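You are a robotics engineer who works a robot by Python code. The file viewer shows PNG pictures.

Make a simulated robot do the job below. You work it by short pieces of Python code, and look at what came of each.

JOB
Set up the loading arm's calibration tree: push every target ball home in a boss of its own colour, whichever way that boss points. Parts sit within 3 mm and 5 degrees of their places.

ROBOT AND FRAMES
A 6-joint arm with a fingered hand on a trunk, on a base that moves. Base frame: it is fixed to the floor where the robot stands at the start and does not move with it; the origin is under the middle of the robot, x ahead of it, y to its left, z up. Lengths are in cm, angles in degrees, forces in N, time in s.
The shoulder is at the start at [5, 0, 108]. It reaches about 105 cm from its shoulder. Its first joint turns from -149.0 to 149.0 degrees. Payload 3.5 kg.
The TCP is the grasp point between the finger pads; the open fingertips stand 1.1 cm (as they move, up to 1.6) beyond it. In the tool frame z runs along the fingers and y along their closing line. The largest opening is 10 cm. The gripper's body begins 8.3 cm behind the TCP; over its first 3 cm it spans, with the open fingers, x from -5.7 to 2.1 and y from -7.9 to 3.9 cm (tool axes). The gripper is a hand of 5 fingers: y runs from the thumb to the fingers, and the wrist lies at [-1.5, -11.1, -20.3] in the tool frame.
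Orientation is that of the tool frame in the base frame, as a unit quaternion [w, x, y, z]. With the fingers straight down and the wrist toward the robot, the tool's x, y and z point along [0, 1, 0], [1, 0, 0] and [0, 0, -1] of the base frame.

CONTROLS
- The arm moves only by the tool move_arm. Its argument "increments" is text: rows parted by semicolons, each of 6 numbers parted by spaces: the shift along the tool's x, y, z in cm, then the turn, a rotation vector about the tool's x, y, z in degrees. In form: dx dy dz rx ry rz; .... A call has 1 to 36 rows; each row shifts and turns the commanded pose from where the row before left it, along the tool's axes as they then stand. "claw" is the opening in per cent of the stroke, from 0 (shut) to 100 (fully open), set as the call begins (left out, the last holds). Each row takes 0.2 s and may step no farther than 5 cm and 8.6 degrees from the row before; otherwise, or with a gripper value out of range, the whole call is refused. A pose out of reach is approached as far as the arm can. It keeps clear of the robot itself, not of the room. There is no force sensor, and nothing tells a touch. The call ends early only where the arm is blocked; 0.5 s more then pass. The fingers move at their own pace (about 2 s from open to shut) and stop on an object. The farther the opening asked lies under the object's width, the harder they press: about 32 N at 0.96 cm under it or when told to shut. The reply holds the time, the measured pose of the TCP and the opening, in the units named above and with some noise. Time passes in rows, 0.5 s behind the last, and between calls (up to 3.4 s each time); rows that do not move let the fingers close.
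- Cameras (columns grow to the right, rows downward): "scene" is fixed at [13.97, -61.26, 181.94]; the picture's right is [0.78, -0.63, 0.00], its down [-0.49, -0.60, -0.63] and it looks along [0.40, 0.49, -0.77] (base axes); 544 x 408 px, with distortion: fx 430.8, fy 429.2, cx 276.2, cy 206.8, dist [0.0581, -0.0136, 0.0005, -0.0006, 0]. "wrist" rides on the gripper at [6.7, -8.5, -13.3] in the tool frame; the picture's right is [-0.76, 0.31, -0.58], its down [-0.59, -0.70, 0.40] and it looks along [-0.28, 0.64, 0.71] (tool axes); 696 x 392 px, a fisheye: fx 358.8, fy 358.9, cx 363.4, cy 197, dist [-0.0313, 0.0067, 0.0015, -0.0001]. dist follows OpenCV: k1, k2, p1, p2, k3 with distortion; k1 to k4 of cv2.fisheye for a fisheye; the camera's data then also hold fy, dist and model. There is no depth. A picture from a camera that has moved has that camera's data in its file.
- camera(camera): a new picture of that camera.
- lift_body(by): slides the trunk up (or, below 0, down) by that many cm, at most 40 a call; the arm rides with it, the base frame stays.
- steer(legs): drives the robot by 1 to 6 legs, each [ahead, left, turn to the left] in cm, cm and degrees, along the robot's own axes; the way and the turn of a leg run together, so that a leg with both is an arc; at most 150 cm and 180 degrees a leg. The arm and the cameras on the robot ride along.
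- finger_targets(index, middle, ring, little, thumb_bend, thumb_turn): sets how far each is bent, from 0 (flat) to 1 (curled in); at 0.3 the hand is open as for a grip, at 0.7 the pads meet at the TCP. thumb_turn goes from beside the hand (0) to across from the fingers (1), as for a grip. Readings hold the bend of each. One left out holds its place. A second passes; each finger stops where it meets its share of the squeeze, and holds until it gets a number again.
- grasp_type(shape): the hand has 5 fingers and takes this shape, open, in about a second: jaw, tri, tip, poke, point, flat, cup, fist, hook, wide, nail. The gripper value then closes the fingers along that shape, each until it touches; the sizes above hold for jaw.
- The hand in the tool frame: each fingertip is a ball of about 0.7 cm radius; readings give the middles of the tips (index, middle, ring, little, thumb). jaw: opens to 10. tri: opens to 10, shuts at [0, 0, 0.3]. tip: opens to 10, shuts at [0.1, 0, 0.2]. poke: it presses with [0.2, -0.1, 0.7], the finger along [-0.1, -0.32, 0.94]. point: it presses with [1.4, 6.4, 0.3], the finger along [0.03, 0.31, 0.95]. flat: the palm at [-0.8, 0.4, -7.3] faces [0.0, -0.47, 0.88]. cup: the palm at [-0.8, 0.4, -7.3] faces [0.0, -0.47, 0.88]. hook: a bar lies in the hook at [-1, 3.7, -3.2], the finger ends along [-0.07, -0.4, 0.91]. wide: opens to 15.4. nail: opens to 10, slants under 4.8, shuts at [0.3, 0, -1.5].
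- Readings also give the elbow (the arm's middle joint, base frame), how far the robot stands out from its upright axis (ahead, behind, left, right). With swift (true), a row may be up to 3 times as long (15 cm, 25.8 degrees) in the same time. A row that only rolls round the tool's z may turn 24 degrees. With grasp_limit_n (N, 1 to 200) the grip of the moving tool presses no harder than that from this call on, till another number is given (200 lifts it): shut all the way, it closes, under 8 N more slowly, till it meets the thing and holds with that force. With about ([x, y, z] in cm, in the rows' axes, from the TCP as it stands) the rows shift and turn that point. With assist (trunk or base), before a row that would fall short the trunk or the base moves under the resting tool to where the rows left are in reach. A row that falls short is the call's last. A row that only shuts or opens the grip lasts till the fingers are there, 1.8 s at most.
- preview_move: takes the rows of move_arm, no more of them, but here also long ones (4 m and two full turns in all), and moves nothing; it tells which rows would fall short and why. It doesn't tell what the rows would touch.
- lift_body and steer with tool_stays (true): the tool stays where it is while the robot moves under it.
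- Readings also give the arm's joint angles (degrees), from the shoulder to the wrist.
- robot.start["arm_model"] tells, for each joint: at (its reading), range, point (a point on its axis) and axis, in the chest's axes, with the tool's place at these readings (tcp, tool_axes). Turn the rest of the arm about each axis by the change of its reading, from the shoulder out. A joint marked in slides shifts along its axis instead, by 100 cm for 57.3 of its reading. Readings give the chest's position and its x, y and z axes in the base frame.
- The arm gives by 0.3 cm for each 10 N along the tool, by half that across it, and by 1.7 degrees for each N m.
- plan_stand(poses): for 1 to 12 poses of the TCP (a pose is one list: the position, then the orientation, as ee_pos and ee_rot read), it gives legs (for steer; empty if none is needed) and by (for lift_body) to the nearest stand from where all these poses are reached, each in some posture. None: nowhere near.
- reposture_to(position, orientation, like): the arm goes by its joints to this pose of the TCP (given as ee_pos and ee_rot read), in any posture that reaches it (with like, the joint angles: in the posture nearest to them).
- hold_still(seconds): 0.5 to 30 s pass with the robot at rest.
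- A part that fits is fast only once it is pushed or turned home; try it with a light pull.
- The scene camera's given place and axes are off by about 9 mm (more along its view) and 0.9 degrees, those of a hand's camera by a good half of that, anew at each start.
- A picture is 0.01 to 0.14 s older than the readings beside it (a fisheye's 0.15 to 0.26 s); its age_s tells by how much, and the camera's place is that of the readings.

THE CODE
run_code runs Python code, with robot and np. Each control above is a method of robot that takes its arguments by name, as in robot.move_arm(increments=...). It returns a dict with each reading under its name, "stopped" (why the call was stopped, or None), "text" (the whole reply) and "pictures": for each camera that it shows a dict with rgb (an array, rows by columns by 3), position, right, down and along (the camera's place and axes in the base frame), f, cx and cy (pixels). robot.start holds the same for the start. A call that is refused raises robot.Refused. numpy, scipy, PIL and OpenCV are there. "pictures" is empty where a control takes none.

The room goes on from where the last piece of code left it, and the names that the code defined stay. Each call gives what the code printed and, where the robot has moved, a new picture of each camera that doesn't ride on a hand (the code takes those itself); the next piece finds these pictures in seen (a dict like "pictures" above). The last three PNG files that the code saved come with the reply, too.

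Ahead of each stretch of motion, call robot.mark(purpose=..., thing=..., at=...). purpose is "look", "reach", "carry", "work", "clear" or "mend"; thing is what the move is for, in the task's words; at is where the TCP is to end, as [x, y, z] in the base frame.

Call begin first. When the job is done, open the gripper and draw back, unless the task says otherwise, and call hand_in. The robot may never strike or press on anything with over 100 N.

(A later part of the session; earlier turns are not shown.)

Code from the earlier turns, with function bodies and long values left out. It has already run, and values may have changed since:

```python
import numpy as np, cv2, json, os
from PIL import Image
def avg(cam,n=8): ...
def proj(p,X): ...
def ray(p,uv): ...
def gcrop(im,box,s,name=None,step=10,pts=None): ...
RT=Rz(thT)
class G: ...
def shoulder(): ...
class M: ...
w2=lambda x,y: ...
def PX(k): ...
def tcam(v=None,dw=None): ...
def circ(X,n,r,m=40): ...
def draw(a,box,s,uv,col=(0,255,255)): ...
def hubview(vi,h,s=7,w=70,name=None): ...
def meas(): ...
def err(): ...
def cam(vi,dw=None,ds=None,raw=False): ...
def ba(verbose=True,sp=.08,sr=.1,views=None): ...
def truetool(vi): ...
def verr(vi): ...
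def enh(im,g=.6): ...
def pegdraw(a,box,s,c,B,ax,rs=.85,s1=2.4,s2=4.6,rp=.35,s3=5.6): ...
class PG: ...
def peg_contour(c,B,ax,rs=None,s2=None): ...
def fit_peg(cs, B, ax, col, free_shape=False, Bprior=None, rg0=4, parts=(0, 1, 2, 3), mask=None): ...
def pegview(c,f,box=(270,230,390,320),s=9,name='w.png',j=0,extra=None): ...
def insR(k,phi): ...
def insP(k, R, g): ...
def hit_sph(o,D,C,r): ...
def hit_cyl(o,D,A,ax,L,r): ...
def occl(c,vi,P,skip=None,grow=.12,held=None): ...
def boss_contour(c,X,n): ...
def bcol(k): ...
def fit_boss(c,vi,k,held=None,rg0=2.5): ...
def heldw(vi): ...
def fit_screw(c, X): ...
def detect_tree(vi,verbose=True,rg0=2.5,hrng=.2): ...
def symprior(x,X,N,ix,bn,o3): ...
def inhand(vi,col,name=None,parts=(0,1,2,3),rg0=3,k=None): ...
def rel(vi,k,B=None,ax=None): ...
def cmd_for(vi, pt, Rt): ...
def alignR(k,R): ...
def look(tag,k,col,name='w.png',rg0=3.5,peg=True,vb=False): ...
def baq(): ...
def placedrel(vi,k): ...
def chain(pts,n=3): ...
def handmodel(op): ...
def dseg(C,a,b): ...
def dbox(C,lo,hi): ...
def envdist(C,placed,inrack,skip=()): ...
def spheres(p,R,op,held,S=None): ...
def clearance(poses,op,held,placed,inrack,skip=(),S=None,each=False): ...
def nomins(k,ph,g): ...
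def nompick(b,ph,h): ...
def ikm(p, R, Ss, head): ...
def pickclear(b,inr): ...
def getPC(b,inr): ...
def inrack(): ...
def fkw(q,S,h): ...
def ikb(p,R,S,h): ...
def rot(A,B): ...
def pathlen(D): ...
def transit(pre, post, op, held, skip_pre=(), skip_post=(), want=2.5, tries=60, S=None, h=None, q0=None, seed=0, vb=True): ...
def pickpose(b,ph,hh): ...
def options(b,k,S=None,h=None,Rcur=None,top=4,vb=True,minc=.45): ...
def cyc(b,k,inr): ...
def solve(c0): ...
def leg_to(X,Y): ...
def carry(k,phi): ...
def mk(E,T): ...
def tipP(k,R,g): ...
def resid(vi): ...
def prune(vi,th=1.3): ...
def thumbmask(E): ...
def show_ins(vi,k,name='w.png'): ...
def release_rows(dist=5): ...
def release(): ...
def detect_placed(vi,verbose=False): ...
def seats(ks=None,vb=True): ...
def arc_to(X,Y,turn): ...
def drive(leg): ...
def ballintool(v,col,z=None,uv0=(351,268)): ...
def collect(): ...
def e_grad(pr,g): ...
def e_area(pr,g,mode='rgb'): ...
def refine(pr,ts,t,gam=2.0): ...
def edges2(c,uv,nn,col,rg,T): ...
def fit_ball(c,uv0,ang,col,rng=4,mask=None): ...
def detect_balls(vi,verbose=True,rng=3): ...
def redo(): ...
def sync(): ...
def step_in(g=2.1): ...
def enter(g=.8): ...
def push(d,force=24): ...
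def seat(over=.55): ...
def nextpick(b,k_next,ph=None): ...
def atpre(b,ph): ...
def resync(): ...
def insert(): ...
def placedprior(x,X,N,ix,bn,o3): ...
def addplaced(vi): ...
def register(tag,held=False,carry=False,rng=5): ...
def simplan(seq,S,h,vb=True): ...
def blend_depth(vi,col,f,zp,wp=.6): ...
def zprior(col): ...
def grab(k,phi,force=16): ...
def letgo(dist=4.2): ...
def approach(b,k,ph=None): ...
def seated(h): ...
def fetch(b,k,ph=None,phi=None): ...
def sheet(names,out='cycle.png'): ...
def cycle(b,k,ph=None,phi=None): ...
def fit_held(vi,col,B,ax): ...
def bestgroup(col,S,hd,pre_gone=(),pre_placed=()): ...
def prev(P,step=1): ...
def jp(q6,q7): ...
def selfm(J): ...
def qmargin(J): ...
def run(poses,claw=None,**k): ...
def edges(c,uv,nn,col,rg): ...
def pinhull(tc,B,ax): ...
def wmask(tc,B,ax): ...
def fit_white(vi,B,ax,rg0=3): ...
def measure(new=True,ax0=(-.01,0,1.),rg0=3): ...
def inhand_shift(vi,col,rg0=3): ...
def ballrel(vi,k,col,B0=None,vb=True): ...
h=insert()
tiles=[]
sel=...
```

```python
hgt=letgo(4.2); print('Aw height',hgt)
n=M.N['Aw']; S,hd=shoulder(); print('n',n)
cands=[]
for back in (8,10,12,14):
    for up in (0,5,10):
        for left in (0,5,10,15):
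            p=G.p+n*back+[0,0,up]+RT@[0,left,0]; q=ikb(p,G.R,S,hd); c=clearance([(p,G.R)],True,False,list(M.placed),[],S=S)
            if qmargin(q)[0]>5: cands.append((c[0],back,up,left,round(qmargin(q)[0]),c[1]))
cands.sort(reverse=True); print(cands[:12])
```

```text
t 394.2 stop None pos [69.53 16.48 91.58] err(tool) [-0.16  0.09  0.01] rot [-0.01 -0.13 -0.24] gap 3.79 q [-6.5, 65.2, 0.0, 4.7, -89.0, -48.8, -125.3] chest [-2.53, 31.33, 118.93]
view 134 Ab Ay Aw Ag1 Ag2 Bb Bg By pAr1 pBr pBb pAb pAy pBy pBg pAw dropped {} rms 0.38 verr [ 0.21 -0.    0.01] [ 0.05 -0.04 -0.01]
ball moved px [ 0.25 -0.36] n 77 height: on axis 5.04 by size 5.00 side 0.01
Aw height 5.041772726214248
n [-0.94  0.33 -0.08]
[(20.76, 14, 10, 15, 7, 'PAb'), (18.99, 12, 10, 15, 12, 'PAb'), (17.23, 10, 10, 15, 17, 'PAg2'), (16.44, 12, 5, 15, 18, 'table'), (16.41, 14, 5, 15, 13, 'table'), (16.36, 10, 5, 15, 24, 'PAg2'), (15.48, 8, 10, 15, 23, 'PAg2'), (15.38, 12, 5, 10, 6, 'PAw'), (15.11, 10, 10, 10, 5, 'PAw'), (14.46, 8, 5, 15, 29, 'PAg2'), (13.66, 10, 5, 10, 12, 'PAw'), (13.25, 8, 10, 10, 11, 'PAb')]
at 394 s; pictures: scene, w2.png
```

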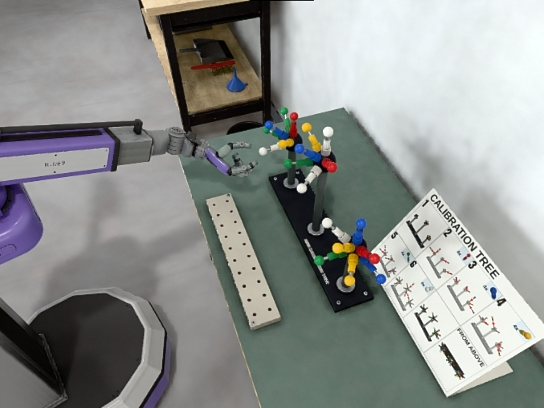

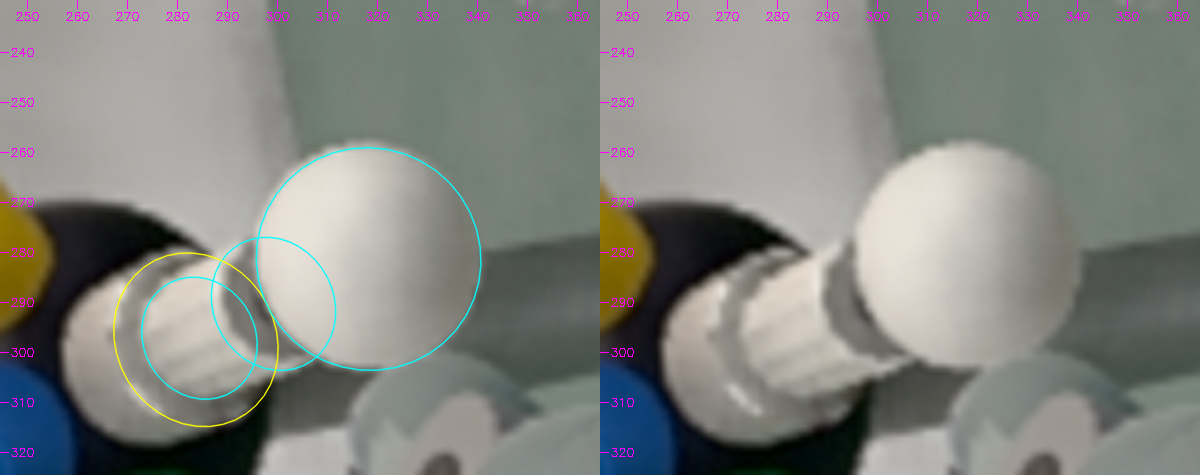

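```python
pe=G.p+n*12+[0,0,10]+RT@[0,15,0]
P,pen=transit([(G.p,G.R),(G.p+n*4,G.R)],[(pe,G.R)],True,False)
tips=np.array([[.6,5.6,0],[-1.1,5.7,.4],[0,-5.8,.3],[.6,5.6,-3],[0,-5.8,-3]]); Bs=np.array([PX(k)+M.N[k]*s for k in M.placed for s in(1.5,5.03)])
cl=[np.linalg.norm((p+tips@R.T)[:,None]-Bs[None],axis=2).min()-2.3 for p,R in [(G.p,G.R)]+P]; print(np.round(cl,1))
assert pen<.5 and min(cl)>1.5 and prev(P)['text'].startswith('every row')
robot.mark(purpose='clear',thing='calibration tree',at=pe.round(1).tolist())
r=run(P,claw=100)
w=avg('wrist',5); Image.fromarray(w['rgb'].clip(0,255).astype(np.uint8)).resize((1392,784),Image.LANCZOS).save('w.png')
s=avg('scene',8); gcrop(s['rgb'],(190,95,410,335),5,'w2.png',step=50)
print(r['text'])
```

```text
transit rows 9 pen 0.00 x [0. 0. 0. 0. 0. 0. 0. 0. 0. 0. 0.] clear (2.37, 'PAw', 0, 10) of 34 margin 11.2 max dq [3. 4. 2.]
[ 4.4  4.8  5.9  6.8  7.5  9.6 12.3 14.9 16.5 17.1]
t 397.2 stop None pos [ 62.95  34.65 100.68] err(tool) [-0.04  0.06 -0.02] rot [-0.01 -0.13 -0.24] gap 9.99 q [-28.6, 73.3, 0.0, 1.6, -77.7, -70.3, -131.7] chest [-2.54, 31.38, 118.93]
clock: 397.2
ee_pos: [62.95, 34.65, 100.68]
ee_rot: [-0.118, 0.579, -0.331, 0.735]
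finger_gap: 9.99
shape: tri
bend: [0.3, 0.3, 0.94, 0.96, 0.28, 0.98]
fingertips: [[0.86, 5.58, -0.01], [-0.84, 5.73, 0.37], [-2.35, -1.66, -4.13], [-3.31, -1.52, -4.87], [0.06, -5.78, 0.26]]
joint angles: [-28.6, 73.3, 0.0, 1.6, -77.7, -70.3, -131.7]
elbow: [38.17, 46.79, 107.43]
joints allow a turn about the tool's z of: [10.0, -70.0]
trunk travel left (down, up): [-68.5, 2.5]
robot x, y, heading: [-2.61, 31.52, -4.3]
stands out: [67.4, 32.3, 31.0, 31.9]
chest position: [-2.54, 31.38, 118.93]
chest axes: [[0.9969, -0.0784, -0.0005], [0.0784, 0.9969, -0.0011], [0.0006, 0.0011, 1.0]]
at 397 s; pictures: scene, w.png, w2.png
```

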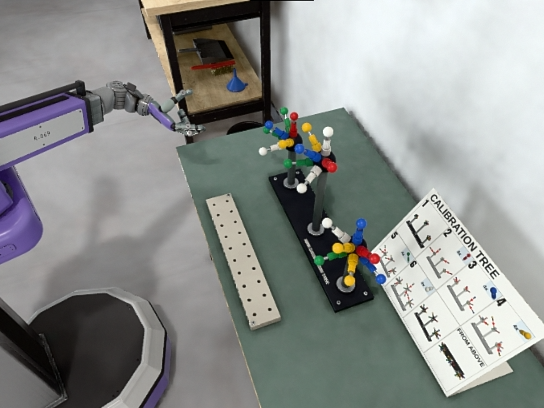

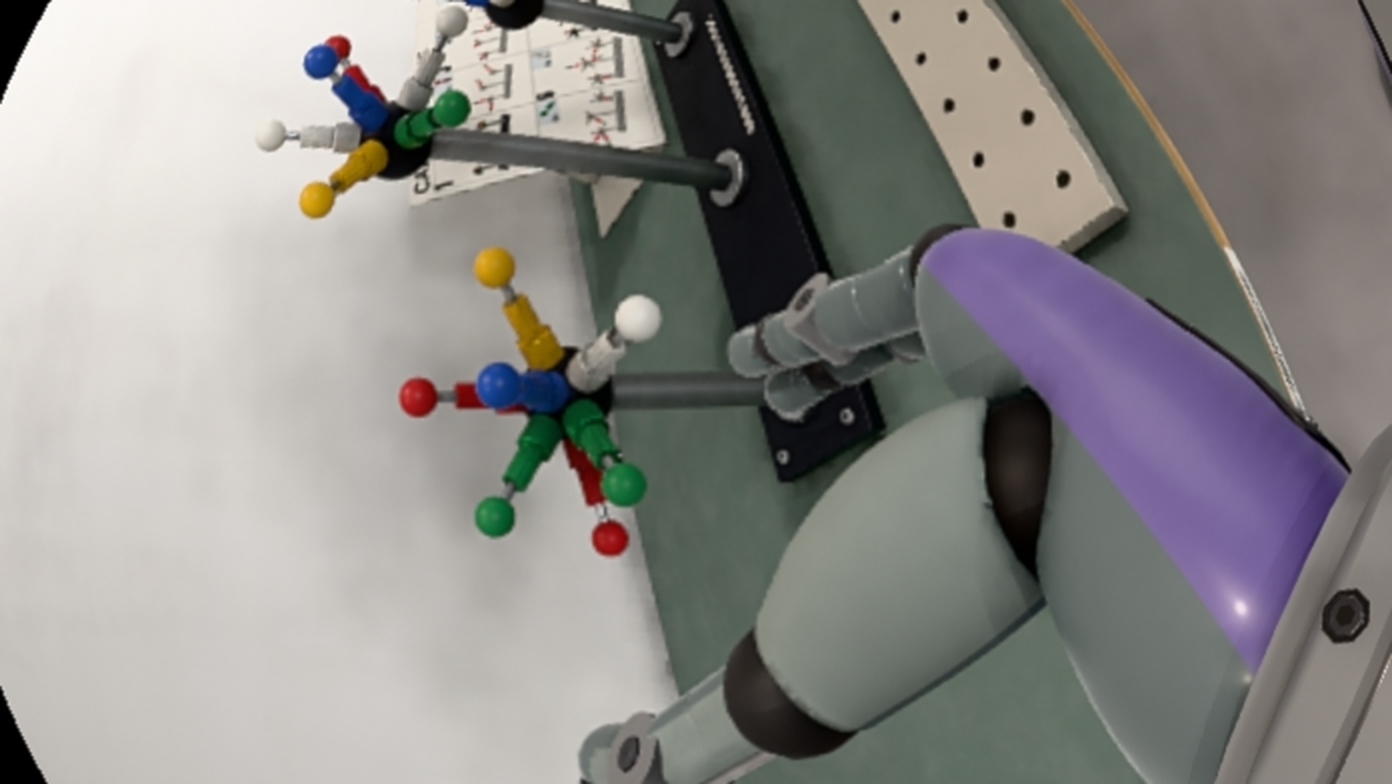

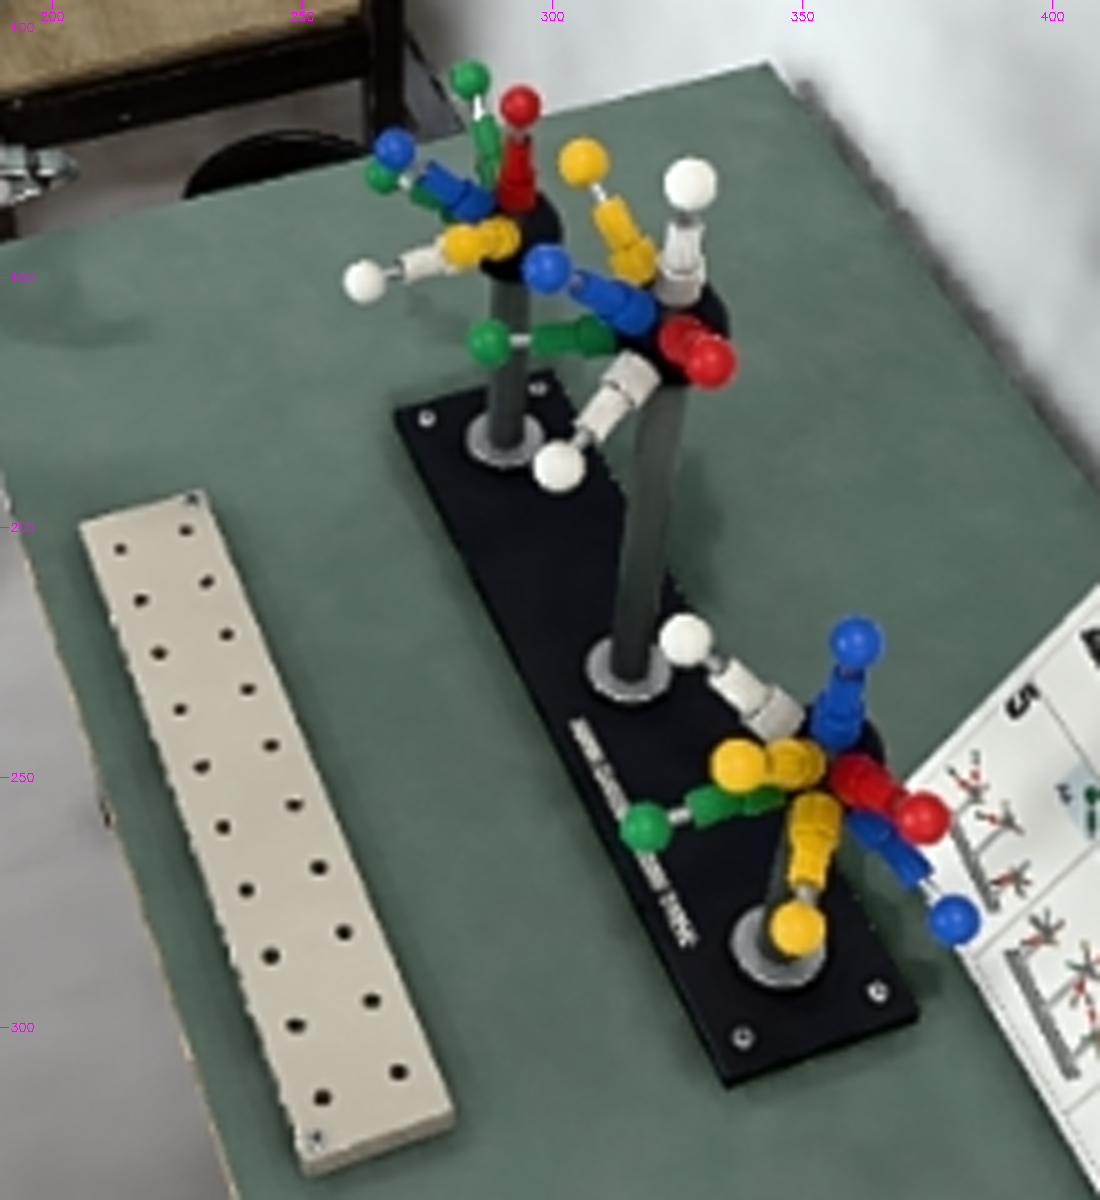

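Request:
hand_in()

```text
Handed in.
```

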